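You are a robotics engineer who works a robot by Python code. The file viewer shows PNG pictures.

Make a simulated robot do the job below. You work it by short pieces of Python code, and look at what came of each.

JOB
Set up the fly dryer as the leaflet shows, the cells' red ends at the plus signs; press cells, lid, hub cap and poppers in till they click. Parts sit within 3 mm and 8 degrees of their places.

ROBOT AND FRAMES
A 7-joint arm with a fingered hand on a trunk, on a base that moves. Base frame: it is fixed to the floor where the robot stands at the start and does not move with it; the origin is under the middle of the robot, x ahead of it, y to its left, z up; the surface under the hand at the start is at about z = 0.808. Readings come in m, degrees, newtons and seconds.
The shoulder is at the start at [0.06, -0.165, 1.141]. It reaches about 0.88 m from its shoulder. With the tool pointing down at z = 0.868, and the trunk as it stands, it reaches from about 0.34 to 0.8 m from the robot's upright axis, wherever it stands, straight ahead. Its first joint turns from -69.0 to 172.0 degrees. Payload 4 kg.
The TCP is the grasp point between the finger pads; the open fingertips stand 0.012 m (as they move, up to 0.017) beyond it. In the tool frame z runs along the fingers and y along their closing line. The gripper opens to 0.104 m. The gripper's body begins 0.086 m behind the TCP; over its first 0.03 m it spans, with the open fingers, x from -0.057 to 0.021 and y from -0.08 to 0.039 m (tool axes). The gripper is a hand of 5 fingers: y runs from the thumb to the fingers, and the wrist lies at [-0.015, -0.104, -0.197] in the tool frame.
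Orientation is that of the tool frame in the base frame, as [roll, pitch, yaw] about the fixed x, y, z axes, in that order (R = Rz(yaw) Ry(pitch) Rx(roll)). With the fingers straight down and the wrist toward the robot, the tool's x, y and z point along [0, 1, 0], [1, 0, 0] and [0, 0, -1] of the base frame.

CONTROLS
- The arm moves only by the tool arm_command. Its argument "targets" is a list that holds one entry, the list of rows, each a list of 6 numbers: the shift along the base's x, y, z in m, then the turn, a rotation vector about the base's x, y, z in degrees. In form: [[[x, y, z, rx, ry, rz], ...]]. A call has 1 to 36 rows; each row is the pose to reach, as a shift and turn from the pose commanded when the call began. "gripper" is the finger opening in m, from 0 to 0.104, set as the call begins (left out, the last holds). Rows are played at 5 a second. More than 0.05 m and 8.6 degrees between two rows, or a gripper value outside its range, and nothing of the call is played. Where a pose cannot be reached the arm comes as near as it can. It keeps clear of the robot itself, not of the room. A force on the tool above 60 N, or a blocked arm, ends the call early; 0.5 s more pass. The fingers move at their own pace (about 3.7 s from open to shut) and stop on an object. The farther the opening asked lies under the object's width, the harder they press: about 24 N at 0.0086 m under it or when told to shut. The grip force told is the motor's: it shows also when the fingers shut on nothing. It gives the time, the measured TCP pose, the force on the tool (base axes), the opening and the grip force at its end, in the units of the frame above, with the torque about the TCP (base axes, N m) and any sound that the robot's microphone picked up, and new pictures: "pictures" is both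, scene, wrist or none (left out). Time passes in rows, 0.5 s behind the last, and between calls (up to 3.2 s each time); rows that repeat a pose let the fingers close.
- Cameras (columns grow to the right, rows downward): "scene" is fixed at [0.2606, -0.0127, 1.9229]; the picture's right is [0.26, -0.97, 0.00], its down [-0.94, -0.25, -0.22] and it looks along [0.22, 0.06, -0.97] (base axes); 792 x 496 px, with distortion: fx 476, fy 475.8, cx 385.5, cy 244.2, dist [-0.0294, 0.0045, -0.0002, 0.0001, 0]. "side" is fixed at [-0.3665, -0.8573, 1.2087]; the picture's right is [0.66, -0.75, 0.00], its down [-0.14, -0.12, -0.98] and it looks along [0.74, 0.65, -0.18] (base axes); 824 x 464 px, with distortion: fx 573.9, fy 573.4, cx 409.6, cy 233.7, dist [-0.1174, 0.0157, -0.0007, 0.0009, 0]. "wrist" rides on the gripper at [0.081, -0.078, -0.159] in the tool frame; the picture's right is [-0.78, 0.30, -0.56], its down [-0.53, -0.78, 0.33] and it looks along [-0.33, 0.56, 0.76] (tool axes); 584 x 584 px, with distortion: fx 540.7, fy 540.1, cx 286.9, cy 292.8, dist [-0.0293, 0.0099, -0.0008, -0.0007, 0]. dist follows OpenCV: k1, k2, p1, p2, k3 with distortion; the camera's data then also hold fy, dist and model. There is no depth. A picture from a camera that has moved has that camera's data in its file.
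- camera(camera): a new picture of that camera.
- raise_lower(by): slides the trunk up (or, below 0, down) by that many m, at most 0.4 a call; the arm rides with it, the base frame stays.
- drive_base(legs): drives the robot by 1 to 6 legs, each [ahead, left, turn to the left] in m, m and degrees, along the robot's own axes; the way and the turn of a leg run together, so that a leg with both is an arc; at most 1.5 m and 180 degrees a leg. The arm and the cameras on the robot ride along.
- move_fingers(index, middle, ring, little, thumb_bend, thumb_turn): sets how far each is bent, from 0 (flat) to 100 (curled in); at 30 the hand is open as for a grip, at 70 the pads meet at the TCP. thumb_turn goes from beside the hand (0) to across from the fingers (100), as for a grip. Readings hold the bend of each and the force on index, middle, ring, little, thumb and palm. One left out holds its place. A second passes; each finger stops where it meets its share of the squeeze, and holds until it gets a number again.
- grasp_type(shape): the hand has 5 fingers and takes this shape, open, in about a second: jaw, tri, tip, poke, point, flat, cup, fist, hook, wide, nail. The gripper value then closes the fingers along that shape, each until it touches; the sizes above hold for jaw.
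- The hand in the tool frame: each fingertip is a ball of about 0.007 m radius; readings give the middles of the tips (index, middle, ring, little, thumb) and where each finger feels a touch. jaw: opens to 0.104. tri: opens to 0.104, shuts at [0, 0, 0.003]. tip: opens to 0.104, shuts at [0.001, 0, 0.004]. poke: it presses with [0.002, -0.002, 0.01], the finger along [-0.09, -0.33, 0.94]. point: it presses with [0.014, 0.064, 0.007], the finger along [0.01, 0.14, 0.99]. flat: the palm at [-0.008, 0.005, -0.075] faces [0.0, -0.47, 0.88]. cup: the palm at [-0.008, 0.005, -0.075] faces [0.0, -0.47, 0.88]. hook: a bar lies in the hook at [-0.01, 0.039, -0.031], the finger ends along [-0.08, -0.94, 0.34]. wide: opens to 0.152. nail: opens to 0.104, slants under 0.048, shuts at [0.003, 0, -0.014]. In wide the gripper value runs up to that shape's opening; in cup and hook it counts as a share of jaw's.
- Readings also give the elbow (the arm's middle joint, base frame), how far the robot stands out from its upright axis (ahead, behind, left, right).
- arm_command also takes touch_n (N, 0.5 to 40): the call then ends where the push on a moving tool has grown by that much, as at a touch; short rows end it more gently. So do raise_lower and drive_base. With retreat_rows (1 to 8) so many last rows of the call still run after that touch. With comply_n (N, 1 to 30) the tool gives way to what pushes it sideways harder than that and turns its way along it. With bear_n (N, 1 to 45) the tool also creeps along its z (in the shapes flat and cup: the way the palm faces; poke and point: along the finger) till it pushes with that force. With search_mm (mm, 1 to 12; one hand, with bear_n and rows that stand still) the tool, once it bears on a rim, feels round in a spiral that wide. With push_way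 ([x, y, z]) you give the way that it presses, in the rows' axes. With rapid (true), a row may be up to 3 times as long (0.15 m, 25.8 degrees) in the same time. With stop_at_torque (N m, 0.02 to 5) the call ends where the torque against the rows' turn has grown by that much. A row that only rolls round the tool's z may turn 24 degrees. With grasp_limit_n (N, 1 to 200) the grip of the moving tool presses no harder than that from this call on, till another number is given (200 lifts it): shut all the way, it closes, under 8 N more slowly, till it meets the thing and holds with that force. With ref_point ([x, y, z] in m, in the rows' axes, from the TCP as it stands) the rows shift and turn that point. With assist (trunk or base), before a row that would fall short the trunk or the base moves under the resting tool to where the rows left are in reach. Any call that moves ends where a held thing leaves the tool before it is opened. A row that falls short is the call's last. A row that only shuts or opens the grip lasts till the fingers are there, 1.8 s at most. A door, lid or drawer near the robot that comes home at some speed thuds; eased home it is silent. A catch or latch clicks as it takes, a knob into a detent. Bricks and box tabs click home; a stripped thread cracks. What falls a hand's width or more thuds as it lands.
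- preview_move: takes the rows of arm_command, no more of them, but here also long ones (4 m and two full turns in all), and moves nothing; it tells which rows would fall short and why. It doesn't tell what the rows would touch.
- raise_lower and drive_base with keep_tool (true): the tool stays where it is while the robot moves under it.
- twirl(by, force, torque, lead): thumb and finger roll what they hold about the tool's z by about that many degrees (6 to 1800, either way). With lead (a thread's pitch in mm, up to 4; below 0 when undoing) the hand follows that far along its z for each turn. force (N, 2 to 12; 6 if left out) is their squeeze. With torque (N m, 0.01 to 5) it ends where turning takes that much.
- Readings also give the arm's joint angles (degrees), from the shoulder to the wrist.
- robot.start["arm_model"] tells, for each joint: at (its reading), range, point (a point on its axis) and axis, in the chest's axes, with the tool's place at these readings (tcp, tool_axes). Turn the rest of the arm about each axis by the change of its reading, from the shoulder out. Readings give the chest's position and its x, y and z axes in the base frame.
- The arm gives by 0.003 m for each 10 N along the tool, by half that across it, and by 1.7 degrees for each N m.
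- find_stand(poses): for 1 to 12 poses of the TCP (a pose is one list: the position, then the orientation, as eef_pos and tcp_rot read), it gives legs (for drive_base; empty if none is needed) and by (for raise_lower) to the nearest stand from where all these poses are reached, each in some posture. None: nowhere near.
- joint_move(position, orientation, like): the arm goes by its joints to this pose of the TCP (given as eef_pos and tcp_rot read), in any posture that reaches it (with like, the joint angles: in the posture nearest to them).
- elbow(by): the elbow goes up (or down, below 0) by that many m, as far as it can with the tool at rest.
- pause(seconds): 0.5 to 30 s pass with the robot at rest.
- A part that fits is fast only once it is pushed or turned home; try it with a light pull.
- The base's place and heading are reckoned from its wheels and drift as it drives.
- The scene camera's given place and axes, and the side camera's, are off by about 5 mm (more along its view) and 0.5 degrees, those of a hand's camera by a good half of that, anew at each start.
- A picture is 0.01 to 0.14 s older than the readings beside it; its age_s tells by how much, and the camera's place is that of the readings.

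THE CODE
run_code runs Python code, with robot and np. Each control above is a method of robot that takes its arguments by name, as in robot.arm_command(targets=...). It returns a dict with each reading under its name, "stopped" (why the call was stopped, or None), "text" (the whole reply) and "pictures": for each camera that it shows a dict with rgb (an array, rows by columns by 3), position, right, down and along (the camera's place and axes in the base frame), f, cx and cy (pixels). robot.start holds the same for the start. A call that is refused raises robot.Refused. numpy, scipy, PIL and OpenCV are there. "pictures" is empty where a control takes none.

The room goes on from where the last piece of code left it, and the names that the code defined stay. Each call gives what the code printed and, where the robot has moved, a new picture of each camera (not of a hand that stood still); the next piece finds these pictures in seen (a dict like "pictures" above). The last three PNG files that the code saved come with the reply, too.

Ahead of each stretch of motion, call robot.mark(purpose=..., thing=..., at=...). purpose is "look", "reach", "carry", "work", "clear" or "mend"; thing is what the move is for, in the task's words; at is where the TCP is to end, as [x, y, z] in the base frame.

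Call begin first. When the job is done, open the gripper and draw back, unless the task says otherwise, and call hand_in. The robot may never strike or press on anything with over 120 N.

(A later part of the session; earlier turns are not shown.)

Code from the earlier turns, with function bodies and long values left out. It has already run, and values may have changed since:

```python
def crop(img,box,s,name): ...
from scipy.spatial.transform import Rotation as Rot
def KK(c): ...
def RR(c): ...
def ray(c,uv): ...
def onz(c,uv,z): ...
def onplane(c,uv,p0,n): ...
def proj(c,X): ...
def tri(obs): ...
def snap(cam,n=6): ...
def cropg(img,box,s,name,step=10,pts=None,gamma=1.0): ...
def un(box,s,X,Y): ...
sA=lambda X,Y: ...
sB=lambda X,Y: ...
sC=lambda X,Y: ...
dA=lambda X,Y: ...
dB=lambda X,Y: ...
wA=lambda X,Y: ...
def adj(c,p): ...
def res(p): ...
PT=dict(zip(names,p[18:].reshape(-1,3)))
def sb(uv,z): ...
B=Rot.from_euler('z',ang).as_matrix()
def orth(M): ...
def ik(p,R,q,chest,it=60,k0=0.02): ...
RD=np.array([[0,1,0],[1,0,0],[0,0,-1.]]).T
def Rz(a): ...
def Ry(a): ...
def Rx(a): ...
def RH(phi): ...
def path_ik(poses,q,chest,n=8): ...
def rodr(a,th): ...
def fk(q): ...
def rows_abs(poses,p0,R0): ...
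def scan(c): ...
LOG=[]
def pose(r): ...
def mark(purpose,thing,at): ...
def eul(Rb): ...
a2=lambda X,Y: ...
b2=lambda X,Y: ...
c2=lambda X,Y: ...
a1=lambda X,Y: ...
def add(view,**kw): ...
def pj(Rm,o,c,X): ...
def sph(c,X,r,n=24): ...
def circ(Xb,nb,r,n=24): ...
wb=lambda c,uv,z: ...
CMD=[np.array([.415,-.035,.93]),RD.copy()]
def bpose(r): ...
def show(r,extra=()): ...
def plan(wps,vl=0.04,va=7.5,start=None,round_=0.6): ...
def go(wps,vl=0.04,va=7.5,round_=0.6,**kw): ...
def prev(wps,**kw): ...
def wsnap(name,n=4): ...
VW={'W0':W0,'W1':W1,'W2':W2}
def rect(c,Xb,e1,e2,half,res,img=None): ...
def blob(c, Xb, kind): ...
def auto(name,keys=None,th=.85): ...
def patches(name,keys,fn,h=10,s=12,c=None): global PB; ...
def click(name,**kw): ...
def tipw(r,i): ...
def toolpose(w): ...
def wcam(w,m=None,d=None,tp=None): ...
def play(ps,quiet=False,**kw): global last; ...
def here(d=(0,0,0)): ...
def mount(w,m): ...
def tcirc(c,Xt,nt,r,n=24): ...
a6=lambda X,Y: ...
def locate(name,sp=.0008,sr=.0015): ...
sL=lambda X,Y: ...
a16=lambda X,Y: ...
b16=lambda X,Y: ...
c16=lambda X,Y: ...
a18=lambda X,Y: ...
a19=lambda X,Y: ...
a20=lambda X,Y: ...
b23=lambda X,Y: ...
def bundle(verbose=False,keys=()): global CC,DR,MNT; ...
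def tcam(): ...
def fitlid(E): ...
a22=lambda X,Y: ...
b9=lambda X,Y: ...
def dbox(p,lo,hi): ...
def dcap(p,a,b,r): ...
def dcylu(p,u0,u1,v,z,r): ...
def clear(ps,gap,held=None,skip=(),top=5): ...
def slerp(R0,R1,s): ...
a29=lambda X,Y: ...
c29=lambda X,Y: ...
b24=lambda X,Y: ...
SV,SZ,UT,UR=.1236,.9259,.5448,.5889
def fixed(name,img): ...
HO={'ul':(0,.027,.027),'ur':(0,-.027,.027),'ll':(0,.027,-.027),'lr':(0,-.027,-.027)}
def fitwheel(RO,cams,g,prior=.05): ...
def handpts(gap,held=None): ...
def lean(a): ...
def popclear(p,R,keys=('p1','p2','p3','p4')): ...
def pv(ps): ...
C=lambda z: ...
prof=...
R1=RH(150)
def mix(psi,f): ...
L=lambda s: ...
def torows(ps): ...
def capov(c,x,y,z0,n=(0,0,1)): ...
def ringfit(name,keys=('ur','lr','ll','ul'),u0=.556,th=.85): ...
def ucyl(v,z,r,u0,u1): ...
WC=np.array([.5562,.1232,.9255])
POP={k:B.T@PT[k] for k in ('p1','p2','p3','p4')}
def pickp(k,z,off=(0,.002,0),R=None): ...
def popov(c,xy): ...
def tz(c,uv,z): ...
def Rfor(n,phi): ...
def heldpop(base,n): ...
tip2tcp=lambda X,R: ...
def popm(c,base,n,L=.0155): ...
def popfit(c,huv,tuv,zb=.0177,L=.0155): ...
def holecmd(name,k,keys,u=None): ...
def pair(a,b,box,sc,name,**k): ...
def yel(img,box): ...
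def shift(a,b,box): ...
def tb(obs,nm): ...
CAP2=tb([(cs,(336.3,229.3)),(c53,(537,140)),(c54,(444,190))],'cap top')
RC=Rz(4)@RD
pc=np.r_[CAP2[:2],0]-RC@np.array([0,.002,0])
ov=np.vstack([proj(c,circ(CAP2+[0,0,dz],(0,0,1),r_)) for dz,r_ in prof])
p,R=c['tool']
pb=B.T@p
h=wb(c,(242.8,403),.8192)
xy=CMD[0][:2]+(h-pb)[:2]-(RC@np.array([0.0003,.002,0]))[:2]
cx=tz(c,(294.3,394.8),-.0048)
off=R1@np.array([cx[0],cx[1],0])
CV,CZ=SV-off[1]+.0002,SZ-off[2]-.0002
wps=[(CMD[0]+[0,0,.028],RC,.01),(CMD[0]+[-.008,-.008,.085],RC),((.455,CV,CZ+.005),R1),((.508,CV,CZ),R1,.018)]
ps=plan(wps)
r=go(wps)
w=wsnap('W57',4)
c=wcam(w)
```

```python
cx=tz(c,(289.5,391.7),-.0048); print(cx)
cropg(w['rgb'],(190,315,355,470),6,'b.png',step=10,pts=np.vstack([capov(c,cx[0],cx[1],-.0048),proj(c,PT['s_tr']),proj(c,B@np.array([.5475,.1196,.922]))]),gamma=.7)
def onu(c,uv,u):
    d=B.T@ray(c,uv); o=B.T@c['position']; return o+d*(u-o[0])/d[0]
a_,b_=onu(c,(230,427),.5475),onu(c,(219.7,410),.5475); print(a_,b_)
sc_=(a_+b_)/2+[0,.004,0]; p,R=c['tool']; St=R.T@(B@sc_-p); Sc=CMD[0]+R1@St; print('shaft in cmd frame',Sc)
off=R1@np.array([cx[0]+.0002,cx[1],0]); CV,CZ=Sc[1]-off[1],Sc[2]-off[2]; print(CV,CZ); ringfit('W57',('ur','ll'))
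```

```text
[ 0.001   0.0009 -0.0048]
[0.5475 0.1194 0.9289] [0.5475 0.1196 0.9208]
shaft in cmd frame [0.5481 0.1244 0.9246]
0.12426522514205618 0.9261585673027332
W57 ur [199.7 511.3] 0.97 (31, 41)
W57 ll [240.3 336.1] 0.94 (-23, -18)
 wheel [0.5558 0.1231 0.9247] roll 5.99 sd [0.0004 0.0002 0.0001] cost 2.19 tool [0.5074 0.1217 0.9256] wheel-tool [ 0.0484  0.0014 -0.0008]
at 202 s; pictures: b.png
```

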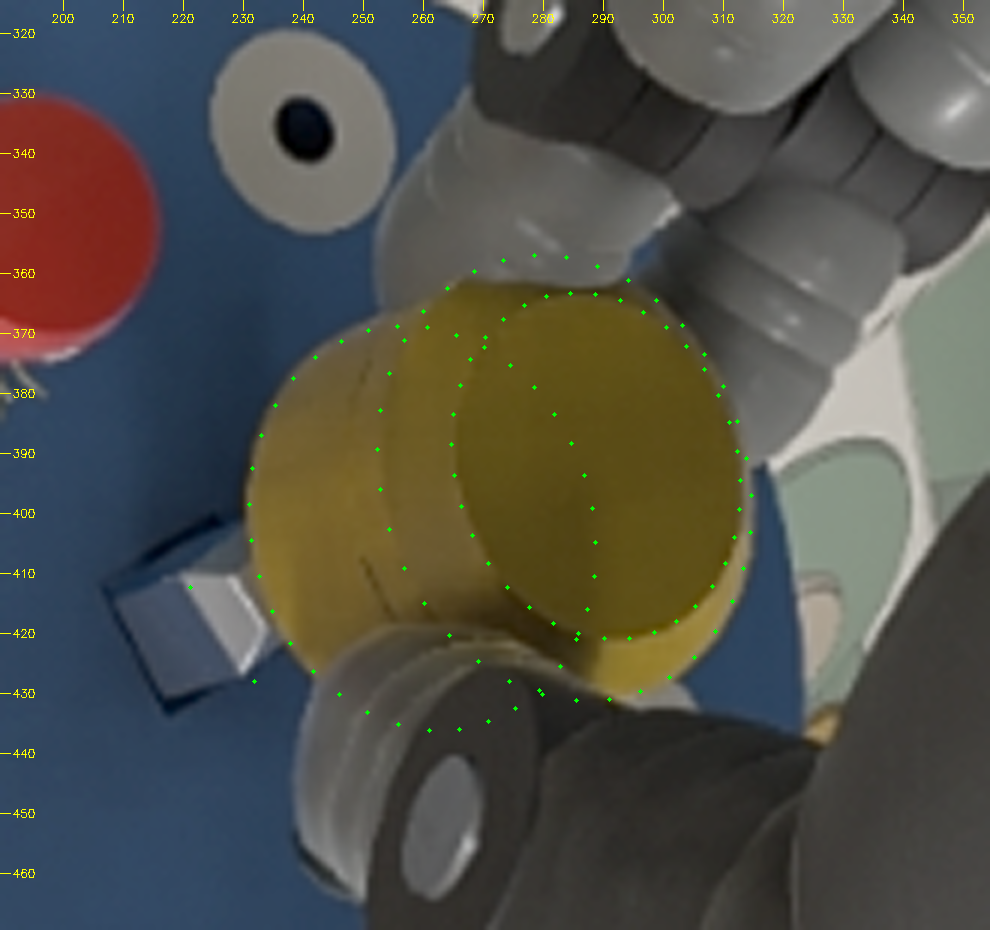

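```python
CV,CZ=.1241,.9262
heard=lambda r:[l for l in r['text'].split('\n') if l.startswith('heard')]
mark('mend','hub cap',(0.543,CV,CZ))
r=go([((0.522,CV,CZ),R1,.006),((0.528,CV,CZ),R1,.004),((0.5415,CV,CZ),R1,.002)],touch_n=5,round_=.4)
if not r['stopped']:
    mark('work','hub cap',(0.544,CV,CZ))
    r=play([(np.array([u,CV,CZ]),R1) for u in np.linspace(.543,.5545,9)],touch_n=16)
w=wsnap('W58'); c=wcam(w)
cropg(w['rgb'],(190,315,355,470),6,'a.png',step=10,pts=capov(c,cx[0],cx[1],-.0048),gamma=.7)
```

```text
t 205.2 p [0.5379 0.1241 0.925 ] dp [-0.0036  0.     -0.0012] dR [ 0.1  0.3 -0.2] F [-0.5 -1.5 -0.3] T [ 0.01  0.01 -0.02] gap 0.0161 gf 20.0 stopped None
  q [46.8, 43.9, -99.0, 108.5, -41.0, -51.0, -8.5] elbow [ 0.3131 -0.2436  1.1294] tips [0.01, 0.0148, 0.0041] [-0.0084, 0.0154, 0.004] [0.0001, -0.0175, 0.0027] ff [11.2, 12.7, 0.0, 0.0, 19.9, 0.1] bend [64.0, 64.0, 100.0, 100.0, 62.0, 100.0]
  > touch: [[0.0073, 0.0102, 0.0037], [-0.006, 0.0108, 0.0042], -, -, [-0.0004, -0.0121, 0.0034]]
  > joints allow a turn about the tool's z of: [170.0, -140.0]
t 207.2 p [0.543  0.1254 0.925 ] dp [-0.0115  0.0013 -0.0012] dR [0.2 0.5 0.1] F [-15.3  -2.5   1.4] T [ 0.01  0.02 -0.05] gap 0.0179 gf 20.0 stopped None
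  q [47.1, 43.7, -98.6, 107.3, -40.6, -49.3, -8.2] elbow [ 0.311  -0.2409  1.1316] tips [0.0093, 0.0135, 0.0034] [-0.009, 0.0136, 0.003] [0.0, -0.0175, 0.0015] ff [10.8, 12.9, 0.0, 0.0, 22.3, 0.1] bend [65.0, 66.0, 100.0, 100.0, 61.0, 100.0]
  > touch: [[0.0072, 0.0094, 0.0024], [-0.0055, 0.0094, 0.0038], -, -, [0.0006, -0.0149, 0.0023]]
  > joints allow a turn about the tool's z of: [170.0, -140.0]
  > heard: snap
at 207 s; pictures: scene, wrist, side, a.png
```

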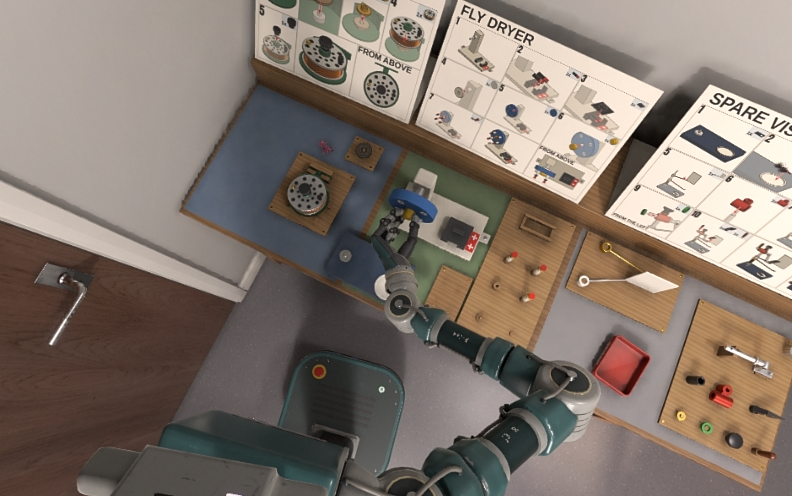

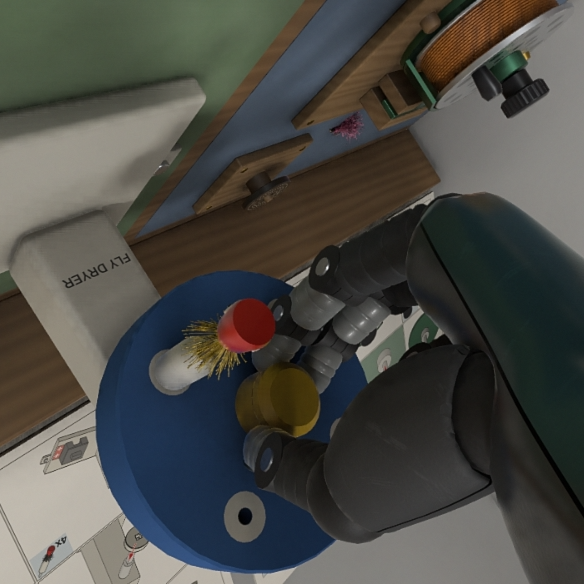

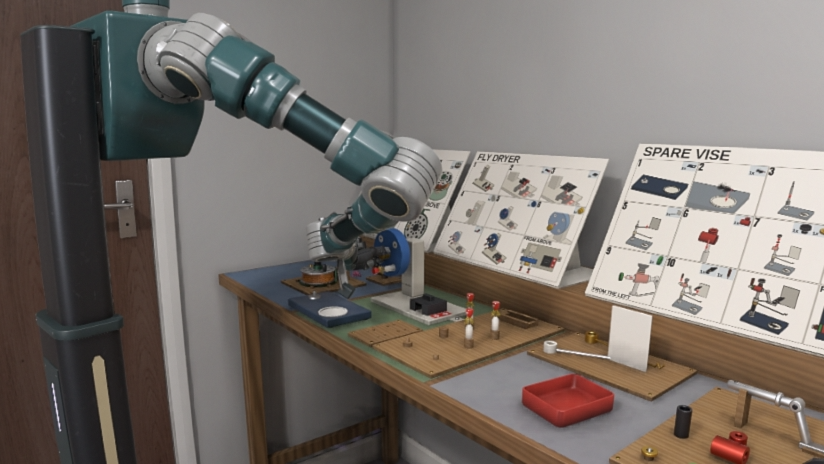

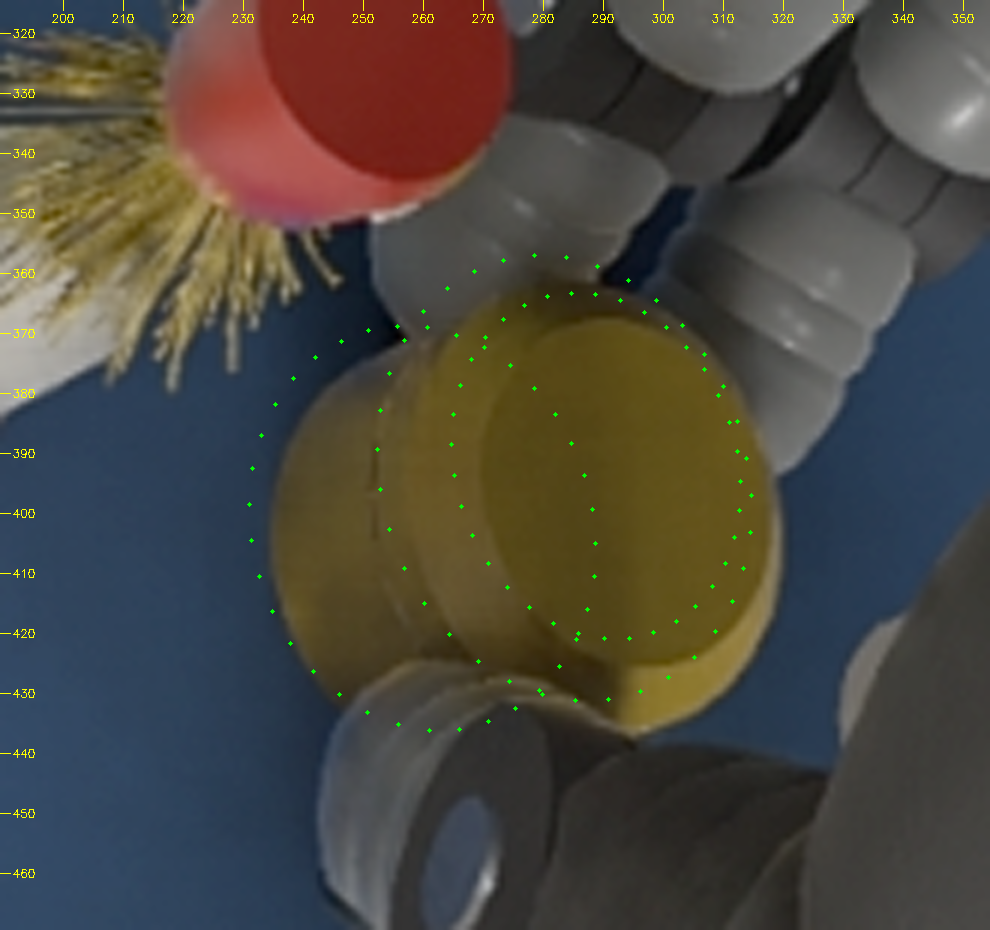

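```python
mark('work','hub cap',(0.541,CV,CZ))
r=play([(np.array([u,CV-.0004,CZ+.0003]),R1) for u in (.549,.544,.542,.5405,.5405,.5405)]); print('mean F',B.T@np.array(r['mean force']))
seen_=set()
for x in LOG:
    key=(x.get('shape'),round(x['finger_gap'],3),x['grasp_force']>5)
    if key in seen_ or x.get('shape')=='tri': continue
    seen_.add(key); print(x['t'],key,x['grasp_force'],x['fingertips'],x['finger forces'],x['bend'])
print([(x['t'],heard(x),np.round(B.T@np.array(x['contact_force']),1)) for x in LOG if heard(x)])
```

```text
t 208.5 p [0.5411 0.1246 0.9262] dp [ 0.0006  0.0009 -0.0003] dR [ 0.   0.3 -0. ] F [ 3.9  1.5 -4.8] T [-0.06  0.06  0.03] gap 0.0159 gf 20.0 stopped None
  q [46.5, 44.3, -98.5, 108.8, -40.9, -50.7, -9.0] elbow [ 0.3094 -0.2469  1.1314] tips [0.0088, 0.0164, 0.0057] [-0.0074, 0.0149, 0.0045] [0.001, -0.0169, 0.0031] ff [13.6, 12.5, 0.0, 0.1, 17.3, 0.0] bend [63.0, 64.0, 100.0, 100.0, 62.0, 100.0]
  > mean force: [4.43, 1.5, -4.6]
  > touch: [[0.0074, 0.0125, 0.0038], [-0.0062, 0.0118, 0.0037], -, -, [0.0012, -0.0119, 0.0033]]
  > joints allow a turn about the tool's z of: [180.0, -140.0]
mean F [ 4.0833  2.2808 -4.6   ]
9.2 ('tip', 0.03, False) 0.1 [[0.001, 0.0209, 0.0021], [-0.0083, -0.0042, -0.047], [-0.0241, -0.0063, -0.0544], [-0.0366, -0.0088, -0.0625], [0.0001, -0.021, 0.0029]] [0.0, 0.0, 0.0, 0.0, 0.0, 0.1] [60.0, 93.0, 95.0, 96.0, 59.0, 100.0]
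12.8 ('tip', 0.031, False) 0.0 [[-0.0006, 0.0227, 0.0041], [-0.0083, -0.0042, -0.047], [-0.0241, -0.0063, -0.0544], [-0.0366, -0.0088, -0.0625], [-0.0002, -0.023, 0.0027]] [1.6, 0.1, 0.1, 0.0, 0.1, 0.0] [58.0, 93.0, 95.0, 96.0, 58.0, 100.0]
15.1 ('tip', 0.008, True) 17.9 [[0.0018, 0.0085, 0.0041], [-0.0091, -0.0033, -0.0571], [-0.025, -0.0065, -0.0644], [-0.0372, -0.0062, -0.0689], [0.0002, -0.0134, 0.0028]] [16.2, 0.0, 0.0, 0.1, 15.9, 0.0] [68.0, 100.0, 100.0, 100.0, 65.0, 100.0]
23.8 ('tip', 0.007, True) 18.5 [[0.0018, 0.0085, 0.0041], [-0.0089, -0.0019, -0.0589], [-0.0246, -0.0048, -0.0646], [-0.0369, -0.0051, -0.0717], [0.0002, -0.0134, 0.0028]] [16.5, 0.0, 0.0, 0.1, 14.4, 0.1] [68.0, 100.0, 100.0, 100.0, 66.0, 100.0]
25.7 ('tip', 0.029, False) 0.1 [[0.0, 0.0212, 0.004], [-0.0082, -0.0041, -0.0479], [-0.0258, -0.0074, -0.056], [-0.036, -0.0082, -0.0629], [-0.0001, -0.0224, 0.0034]] [0.0, 0.1, 0.1, 0.0, 0.0, 0.1] [58.0, 93.0, 95.0, 97.0, 59.0, 100.0]
35.6 ('tip', 0.01, False) 5.0 [[0.0008, 0.0108, 0.0036], [-0.008, -0.0034, -0.0542], [-0.025, -0.0063, -0.0609], [-0.0363, -0.0071, -0.0669], [-0.0001, -0.013, 0.002]] [4.4, 0.0, 0.1, 0.0, 4.5, 0.0] [68.0, 97.0, 99.0, 100.0, 65.0, 100.0]
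37.0 ('tip', 0.002, False) 0.1 [[0.001, 0.0069, 0.0041], [-0.009, -0.0042, -0.0483], [-0.0257, -0.0073, -0.0571], [-0.0365, -0.0084, -0.0618], [0.0001, -0.0098, 0.0032]] [0.1, 0.0, 0.0, 0.0, 0.0, 0.1] [69.0, 94.0, 96.0, 97.0, 69.0, 100.0]
40.4 ('tip', 0.027, False) 0.1 [[-0.0003, 0.0208, 0.0041], [-0.0092, -0.0036, -0.0466], [-0.0245, -0.0071, -0.0563], [-0.0364, -0.008, -0.0608], [-0.0003, -0.0217, 0.0031]] [0.1, 0.0, 0.0, 0.0, 0.0, 0.0] [59.0, 93.0, 95.0, 96.0, 60.0, 100.0]
54.5 ('tip', 0.006, True) 18.0 [[0.0009, 0.0088, 0.0041], [-0.008, -0.0031, -0.058], [-0.0255, -0.0039, -0.0657], [-0.037, -0.0045, -0.0698], [0.0014, -0.0126, 0.0031]] [13.4, 0.1, 0.0, 0.1, 15.9, 0.0] [68.0, 100.0, 100.0, 100.0, 67.0, 100.0]
56.0 ('tip', 0.018, False) 0.1 [[0.0009, 0.0137, 0.0043], [-0.0081, -0.0044, -0.0559], [-0.0248, -0.0051, -0.0638], [-0.0378, -0.0065, -0.0687], [0.0003, -0.0174, 0.0021]] [0.6, 0.0, 0.1, 0.0, 0.1, 0.0] [65.0, 99.0, 100.0, 100.0, 62.0, 100.0]
58.8 ('tip', 0.015, False) 0.0 [[0.0008, 0.0154, 0.004], [-0.009, -0.0024, -0.0463], [-0.0251, -0.0057, -0.056], [-0.0374, -0.0079, -0.0622], [0.0013, -0.016, 0.0032]] [0.0, 0.1, 0.0, 0.0, 0.0, 0.0] [63.0, 93.0, 95.0, 96.0, 63.0, 100.0]
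[(22.6, ['heard: snap'], array([-1.5, -2.4,  6.6])), (53.5, ['heard: snap'], array([-3. , -3.3,  4.9])), (87.0, ['heard: snap'], array([-5.5, -2.2, 13.1])), (156.6, ['heard: snap'], array([-14.4,  -1.2,   0.4])), (180.7, ['heard: snap, pop'], array([-6.5, -2.7, -1.7])), (182.4, ['heard: thud'], array([ 1.1, -0.3,  0. ])), (207.2, ['heard: snap'], array([-15.3,  -2.5,   1.4]))]
at 209 s; pictures: scene, wrist, side
```

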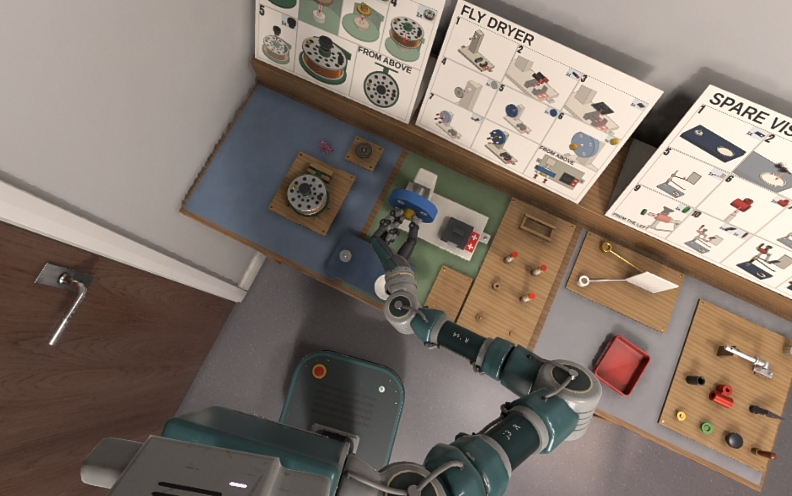

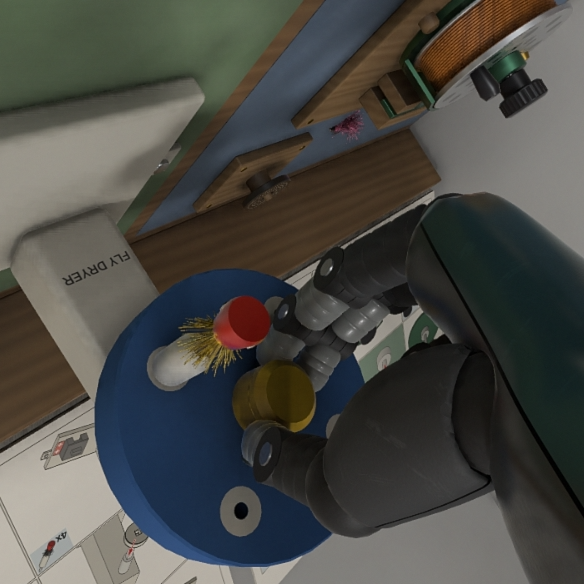

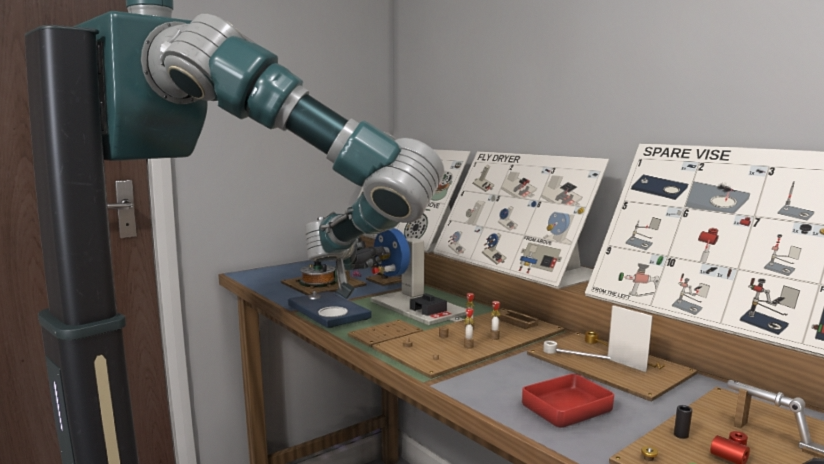

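```python
mark('clear','hub cap',(0.49,CV,CZ+.002))
r=play([here()]+plan([((.525,CV,CZ),R1,.010),((.49,CV,CZ+.002),R1,.02)],round_=.4),gripper=.03)
w=wsnap('W59'); ringfit('W59',('ur','ll','ul'))
def Ral(n):
    n=np.array(n,float)/np.linalg.norm(n); ax=np.cross(n,[0,0,1.]); s=np.linalg.norm(ax); return Rot.from_rotvec(ax/max(s,1e-9)*np.arcsin(s)).as_matrix()
N0=np.array([-.04,-.10,1]); N0/=np.linalg.norm(N0); G0=np.array([.0043,.003,.003])   # popper axis, grip point in tool
RP2=Rz(110)@RD@Ral(N0)
def pickg(k,zg): return np.r_[POP[k][:2],zg]-RP2@G0
wps=[((.468,.085,.955),slerp(R1,RP2,.12)),((.50,-.02,.96),slerp(R1,RP2,.55)),(pickg('p1',.93),RP2),(pickg('p1',.90),RP2,.02)]
ps=plan(wps); clear(ps,.03); prev(wps); clear([(pickg('p1',.8415),RP2)],.03,skip=('p1',))
```

```text
t 211.6 p [0.4884 0.1252 0.9276] dp [-0.0016  0.0011 -0.0006] dR [ 0.   0.2 -0.2] F [-0.1  0.2 -0.6] T [ 0.01  0.01 -0.03] gap 0.0321 gf 0.0 stopped None
  q [41.8, 45.0, -99.3, 115.2, -44.0, -57.0, -11.8] elbow [ 0.2953 -0.2557  1.1221] tips [0.0081, 0.0222, 0.0039] [-0.0084, 0.0218, 0.0039] [-0.0006, -0.0239, 0.0023] ff [0.0, 0.1, 0.0, 0.0, 0.0, 0.1] bend [58.0, 59.0, 95.0, 96.0, 57.0, 100.0]
  > joints allow a turn about the tool's z of: [180.0, -100.0]
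W59 ur [174.  510.7] 0.97 (32, 30)
W59 ll [216.1 344.5] 0.98 (-20, -28)
W59 ul [267.8 443.6] 0.46 (30, -18)
 wheel [0.5561 0.123  0.9258] roll 5.84 sd [0.0005 0.0002 0.0001] cost 2.08 tool [0.4887 0.1234 0.929 ] wheel-tool [ 0.0673 -0.0004 -0.0032]
clearance [('p1', (0.0157, 'thumbtip', 16)), ('m_lr', (0.0236, 'tip', 1)), ('p2', (0.0375, 'thumbtip', 16)), ('cap', (0.0395, 'tip', 0)), ('wheel', (0.0567, 'thumbtip', 0))]
17 every row is in reach
fingertips at the last pose, as now bent (base frame): [[0.537, -0.21, 0.901], [0.554, -0.207, 0.9], [0.577, -0.239, 0.956], [0.59, -0.238, 0.962], [0.552, -0.253, 0.897]]
clearance [('p2', (0.0166, 'thumbmcp', 0)), ('bench', (0.0218, 'thumbtip', 0)), ('lid', (0.0682, 'dip', 0)), ('p4', (0.0758, 'thumbmcp', 0)), ('leaflet', (0.0992, 'litdip', 0))]
at 212 s; pictures: scene, wrist, side
```

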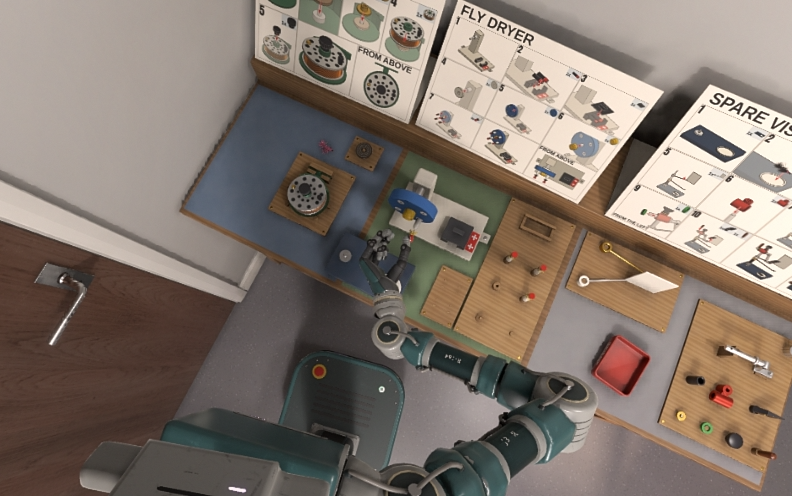

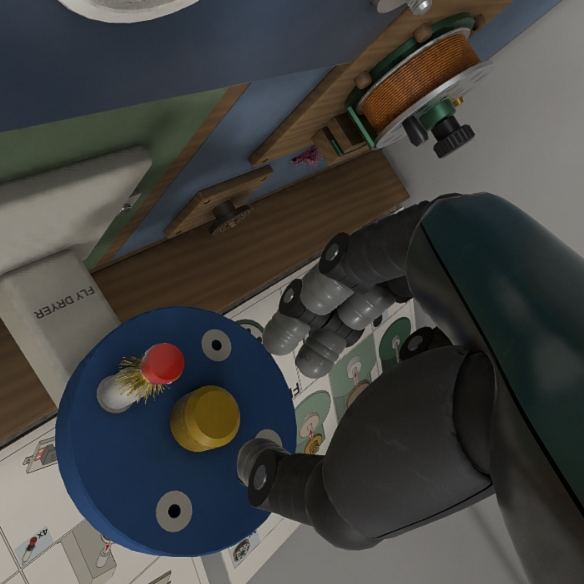

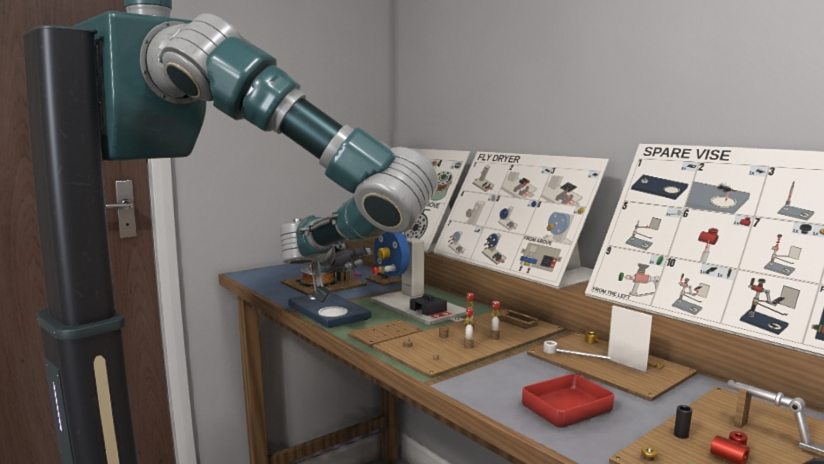

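```python
mark('reach','popper',pickg('p1',.8415))
r=go(wps)
w=wsnap('W60'); c=wcam(w)
def popov(c,xy):
    P=[circ(np.r_[xy,z],(0,0,1),r_) for z,r_ in ((.8825,.0066),(.827,.006))]
    return np.vstack([proj(c,p) for p in P])
cropg(w['rgb'],(150,330,330,500),6,'a.png',step=10,pts=popov(c,POP['p1'][:2]),gamma=.8)
print(proj(c,B@np.r_[POP['p1'][:2],.8825]),proj(c,B@np.r_[POP['p1'][:2],.827]),B.T@c['tool'][0]-CMD[0])
```

```text
t 215.4 p [ 0.5802 -0.1262  0.9018] dp [-0.0026  0.0016 -0.0007] dR [ 0.4  0.4 -0.1] F [-0.4  0.6 -0.4] T [-0.03 -0.05 -0.03] gap 0.0321 gf 0.0 stopped None
  q [72.8, 48.7, -103.9, 48.1, 142.2, -78.9, -115.2] elbow [ 0.3564 -0.2539  1.2337] tips [0.0081, 0.0222, 0.0039] [-0.0084, 0.0218, 0.0039] [-0.0006, -0.0239, 0.0023] ff [0.0, 0.0, 0.0, 0.0, 0.0, 0.1] bend [58.0, 59.0, 95.0, 96.0, 57.0, 100.0]
  > joints allow a turn about the tool's z of: [70.0, -70.0]
[[251.2888 406.0081]] [[189.5257 441.8929]] [-0.0022  0.0005 -0.0006]
at 215 s; pictures: scene, wrist, side, a.png
```

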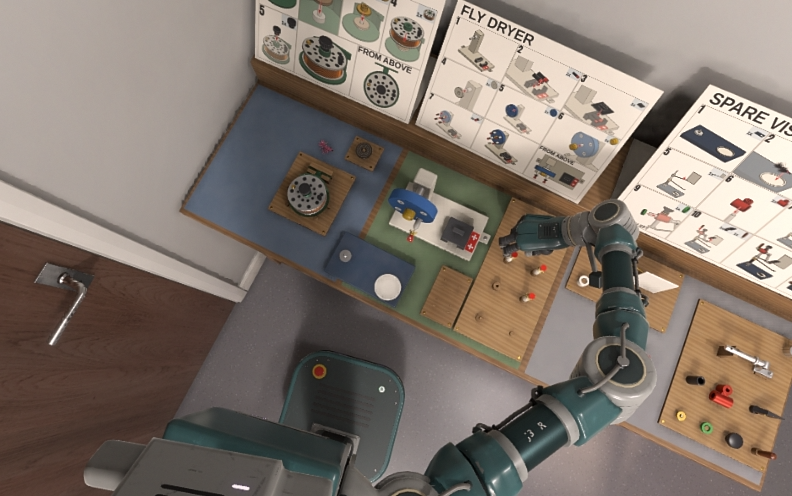

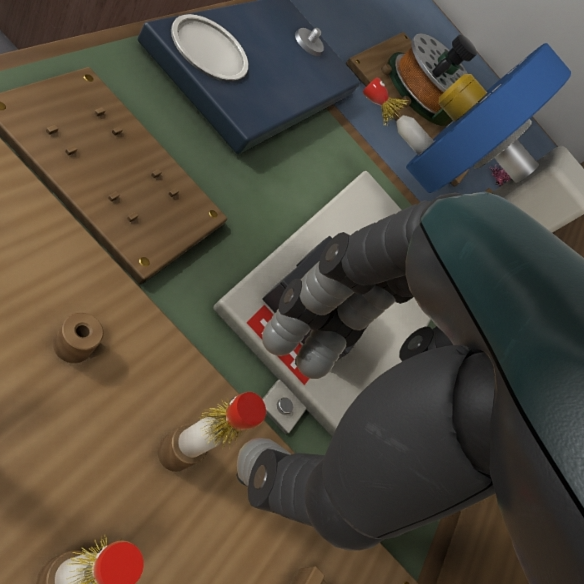

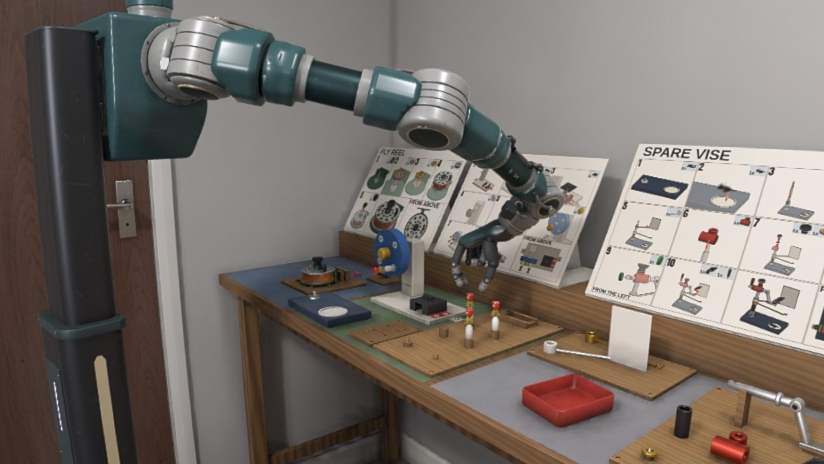

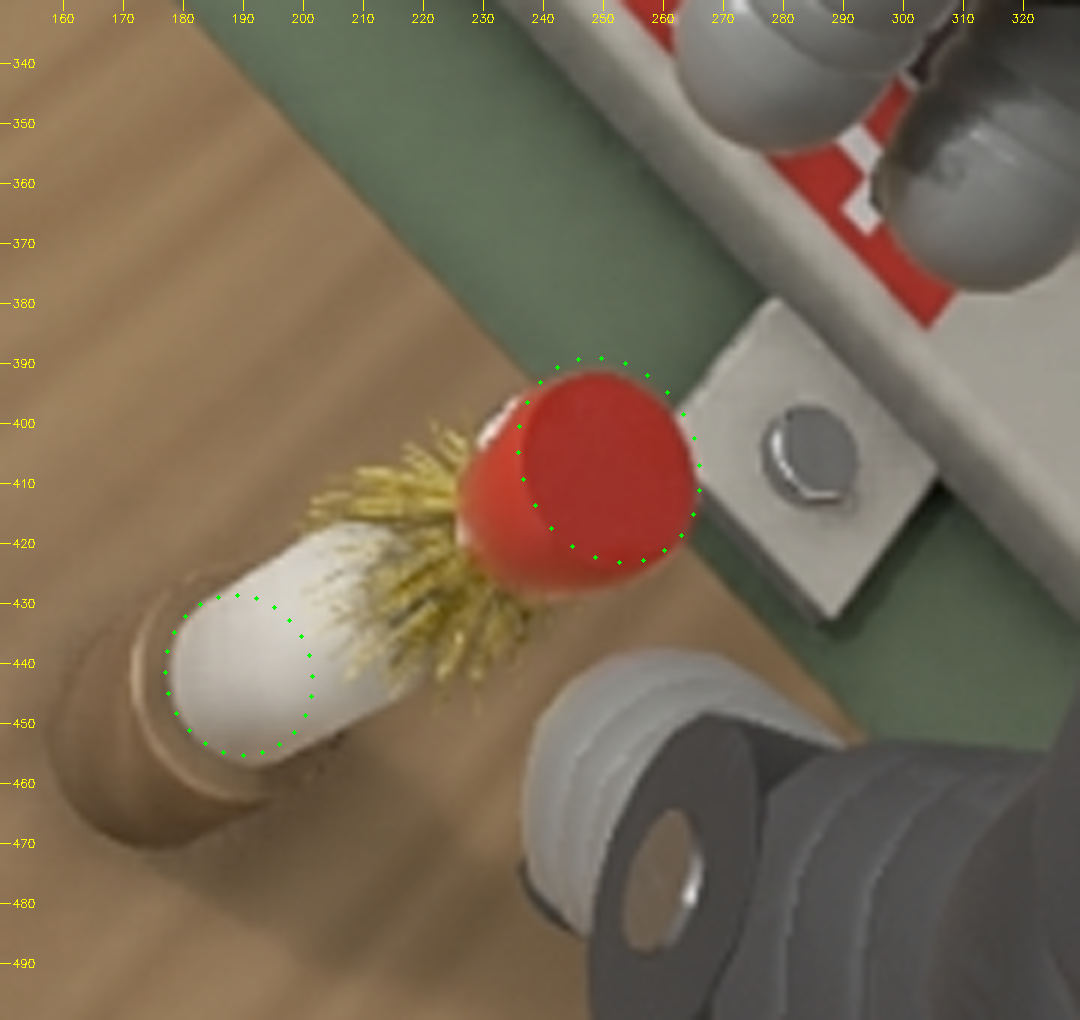

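```python
def descend(c,huv,buv,zg=.8415):
    pb=B.T@c['tool'][0]; h=wb(c,huv,.8825); b=wb(c,buv,.827)
    xy=CMD[0][:2]+((h+b)/2-pb)[:2]-(RP2@G0)[:2]; z=zg-(RP2@G0)[2]; print(h,b,xy,z,CMD[0])
    assert np.linalg.norm(xy-CMD[0][:2])<.005
    return go([(np.r_[xy,.888],RP2,.015),(np.r_[xy,z+.008],RP2,.015),(np.r_[xy,z],RP2,.006)],round_=.4)
r=descend(c,(251.2,407.6),(190,443.3))
w=wsnap('W61'); c=wcam(w); b0=G0+N0*(.8415-.827)
cropg(w['rgb'],(190,290,410,500),5,'a.png',step=10,pts=popm(c,b0,N0)[:54],gamma=.8)
```

```text
[ 0.5779 -0.1267  0.8825] [ 0.5781 -0.1265  0.827 ] [ 0.5854 -0.1287] 0.8440134639421589 [ 0.5828 -0.1278  0.9025]
t 217.7 p [ 0.5851 -0.1271  0.8441] dp [-0.0004  0.0016  0.0001] dR [ 0.3  0.3 -0. ] F [ 0.   0.  -0.1] T [ 0.01 -0.03 -0.02] gap 0.0321 gf 0.0 stopped None
  q [63.7, 40.1, -97.3, 31.6, 140.1, -82.0, -122.4] elbow [ 0.364  -0.2159  1.1866] tips [0.0081, 0.0222, 0.0039] [-0.0084, 0.0218, 0.0039] [-0.0006, -0.0239, 0.0023] ff [0.0, 0.1, 0.0, 0.0, 0.1, 0.0] bend [58.0, 59.0, 95.0, 96.0, 57.0, 100.0]
  > joints allow a turn about the tool's z of: [70.0, -10.0]
at 218 s; pictures: scene, wrist, side, a.png
```

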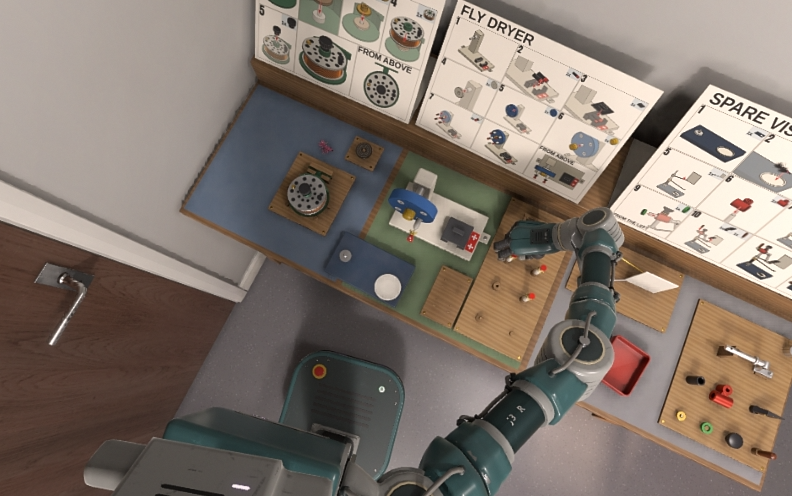

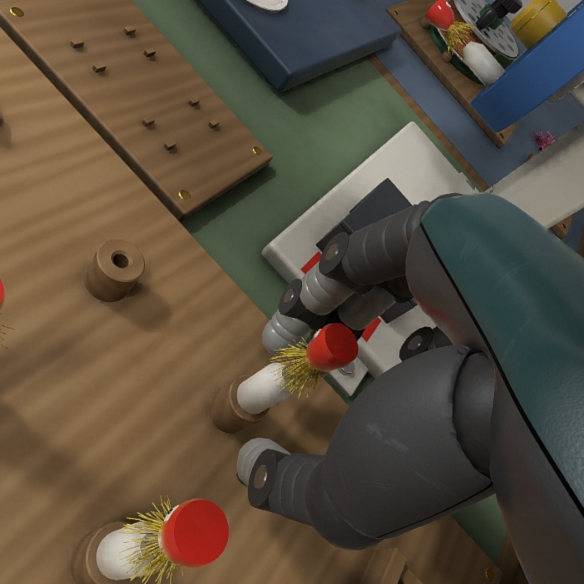

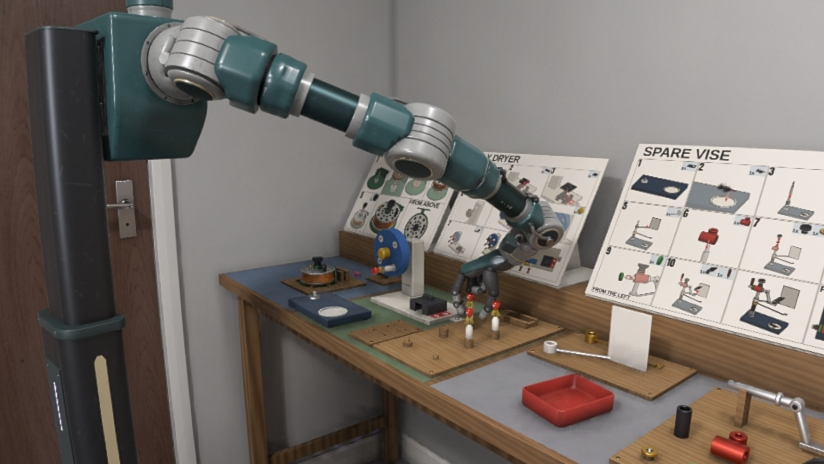

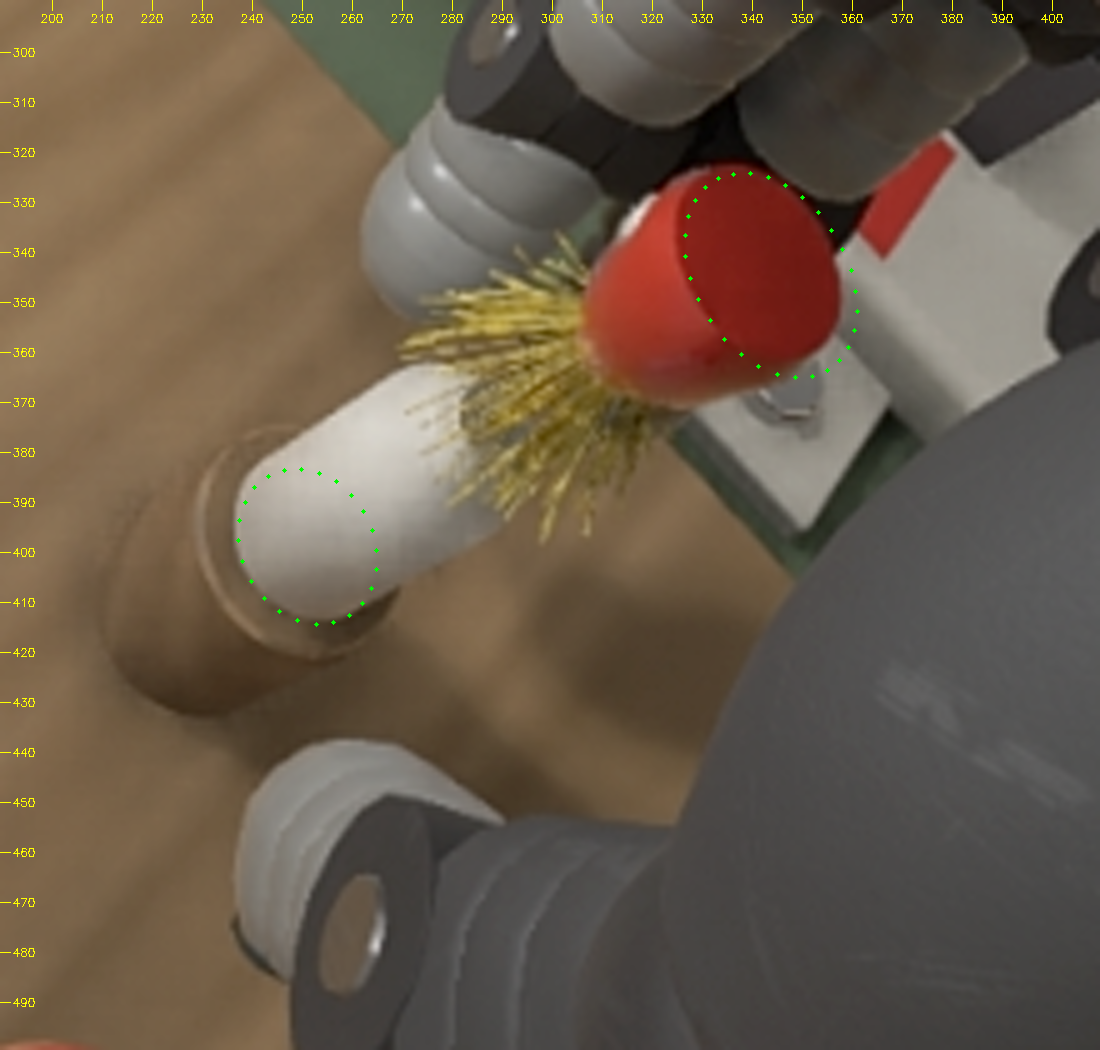

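```python
dl=RP2@np.array([.0009,0,0]); dl[2]=0
r=play([here(dl)]*3,gripper=0,grasp_limit_n=20)
w=wsnap('W62'); c=wcam(w)
cropg(w['rgb'],(190,290,410,500),5,'a.png',step=10,pts=popm(c,b0,N0)[:54],gamma=.8)
```

```text
t 220.2 p [ 0.5842 -0.1276  0.8434] dp [-0.0004  0.0014 -0.0006] dR [ 0.3  0.3 -0. ] F [-1.2  1.5  0.2] T [-0.02  0.04  0.02] gap 0.004 gf 8.8 stopped None
  q [63.7, 40.3, -97.3, 31.7, 140.2, -82.0, -122.4] elbow [ 0.3632 -0.2146  1.1866] tips [0.0088, 0.0124, 0.004] [-0.0087, 0.0007, 0.0011] [-0.0015, -0.009, 0.0017] ff [6.9, 0.0, 0.0, 0.0, 6.7, 0.1] bend [66.0, 72.0, 100.0, 100.0, 68.0, 100.0]
  > mean force: [-0.34, 0.86, 0.3]
  > touch: [[0.0069, 0.007, 0.0043], -, -, -, [0.0017, -0.0039, 0.0027]]
  > joints allow a turn about the tool's z of: [70.0, -10.0]
at 220 s; pictures: scene, wrist, side, a.png
```

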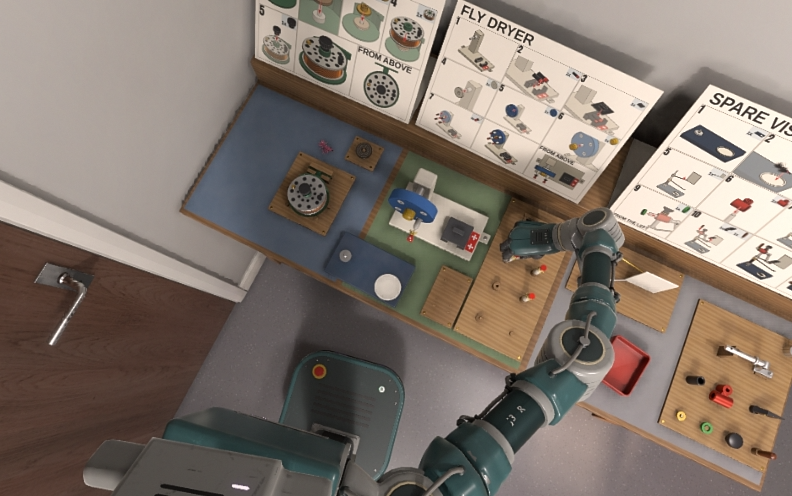

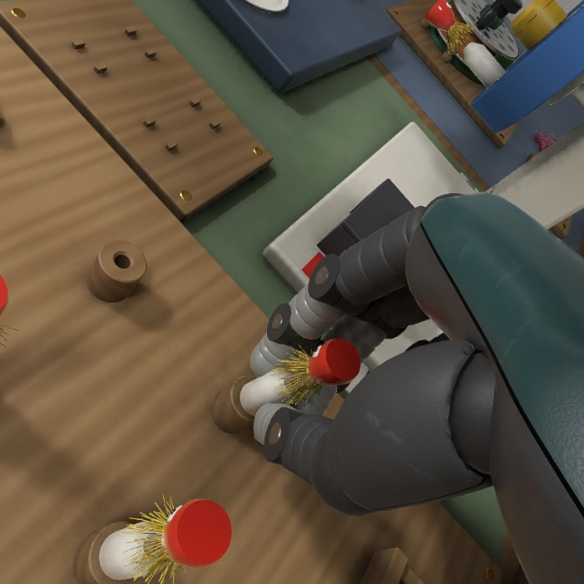

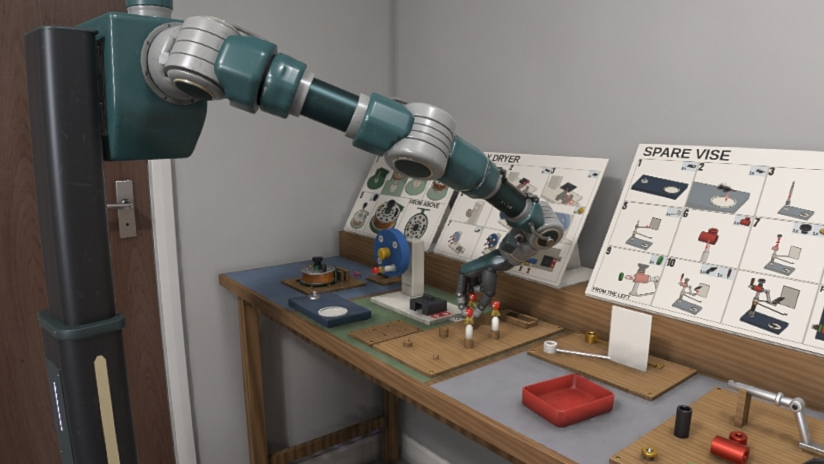

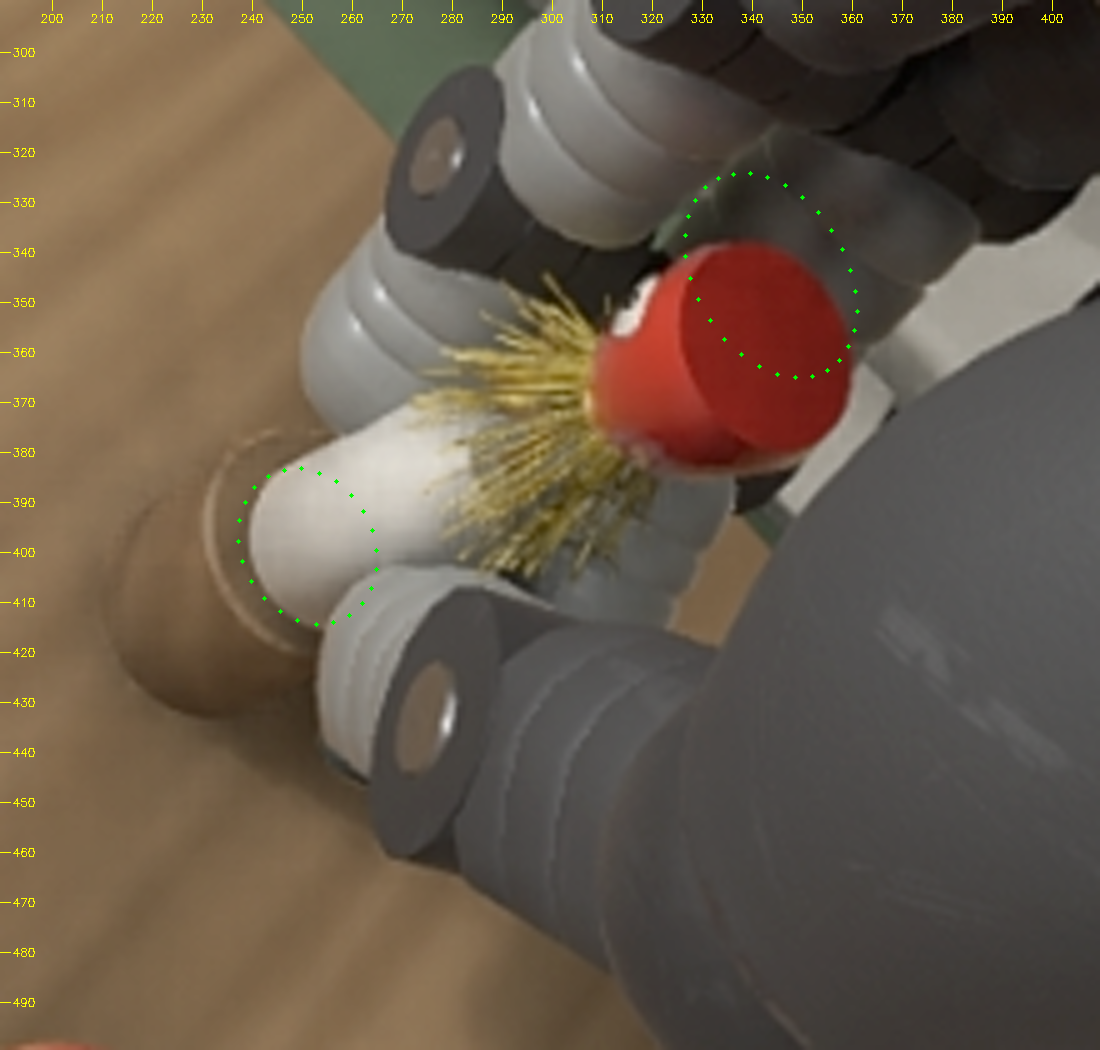

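```python
WR=5.9
hole=lambda k,roll=None: WC+Rx(WR if roll is None else roll)@np.array(HO[k])
mark('carry','popper',hole('ur')-[.017,0,0])
dl=RP2@np.array([0,.0008,0]); dl[2]=0
r=go([(CMD[0]+dl+[0,0,.004],RP2,.004),(CMD[0]+dl+[0,0,.016],RP2,.005),(CMD[0]+dl+[0,0,.04],RP2,.012)],round_=.4)
w=wsnap('W63'); c=wcam(w)
cropg(w['rgb'],(210,310,390,450),6,'a.png',step=10,gamma=.8)
```

```text
t 222.3 p [ 0.5824 -0.128   0.8836] dp [-0.0019  0.0002 -0.0004] dR [ 0.3  0.4 -0.1] F [ 0.1 -0.1 -0.9] T [0.02 0.02 0.  ] gap 0.0039 gf 9.0 stopped None
  q [67.6, 46.6, -96.5, 43.5, 137.7, -80.6, -116.1] elbow [ 0.357  -0.2448  1.2112] tips [0.0087, 0.013, 0.0051] [-0.0087, 0.0007, 0.0011] [0.0003, -0.0092, 0.0016] ff [6.5, 0.0, 0.1, 0.0, 6.9, 0.1] bend [65.0, 72.0, 100.0, 100.0, 68.0, 100.0]
  > touch: [[0.0067, 0.0065, 0.0034], -, -, -, [0.0009, -0.0038, 0.0032]]
  > joints allow a turn about the tool's z of: [70.0, -40.0]
at 222 s; pictures: scene, wrist, side, a.png
```

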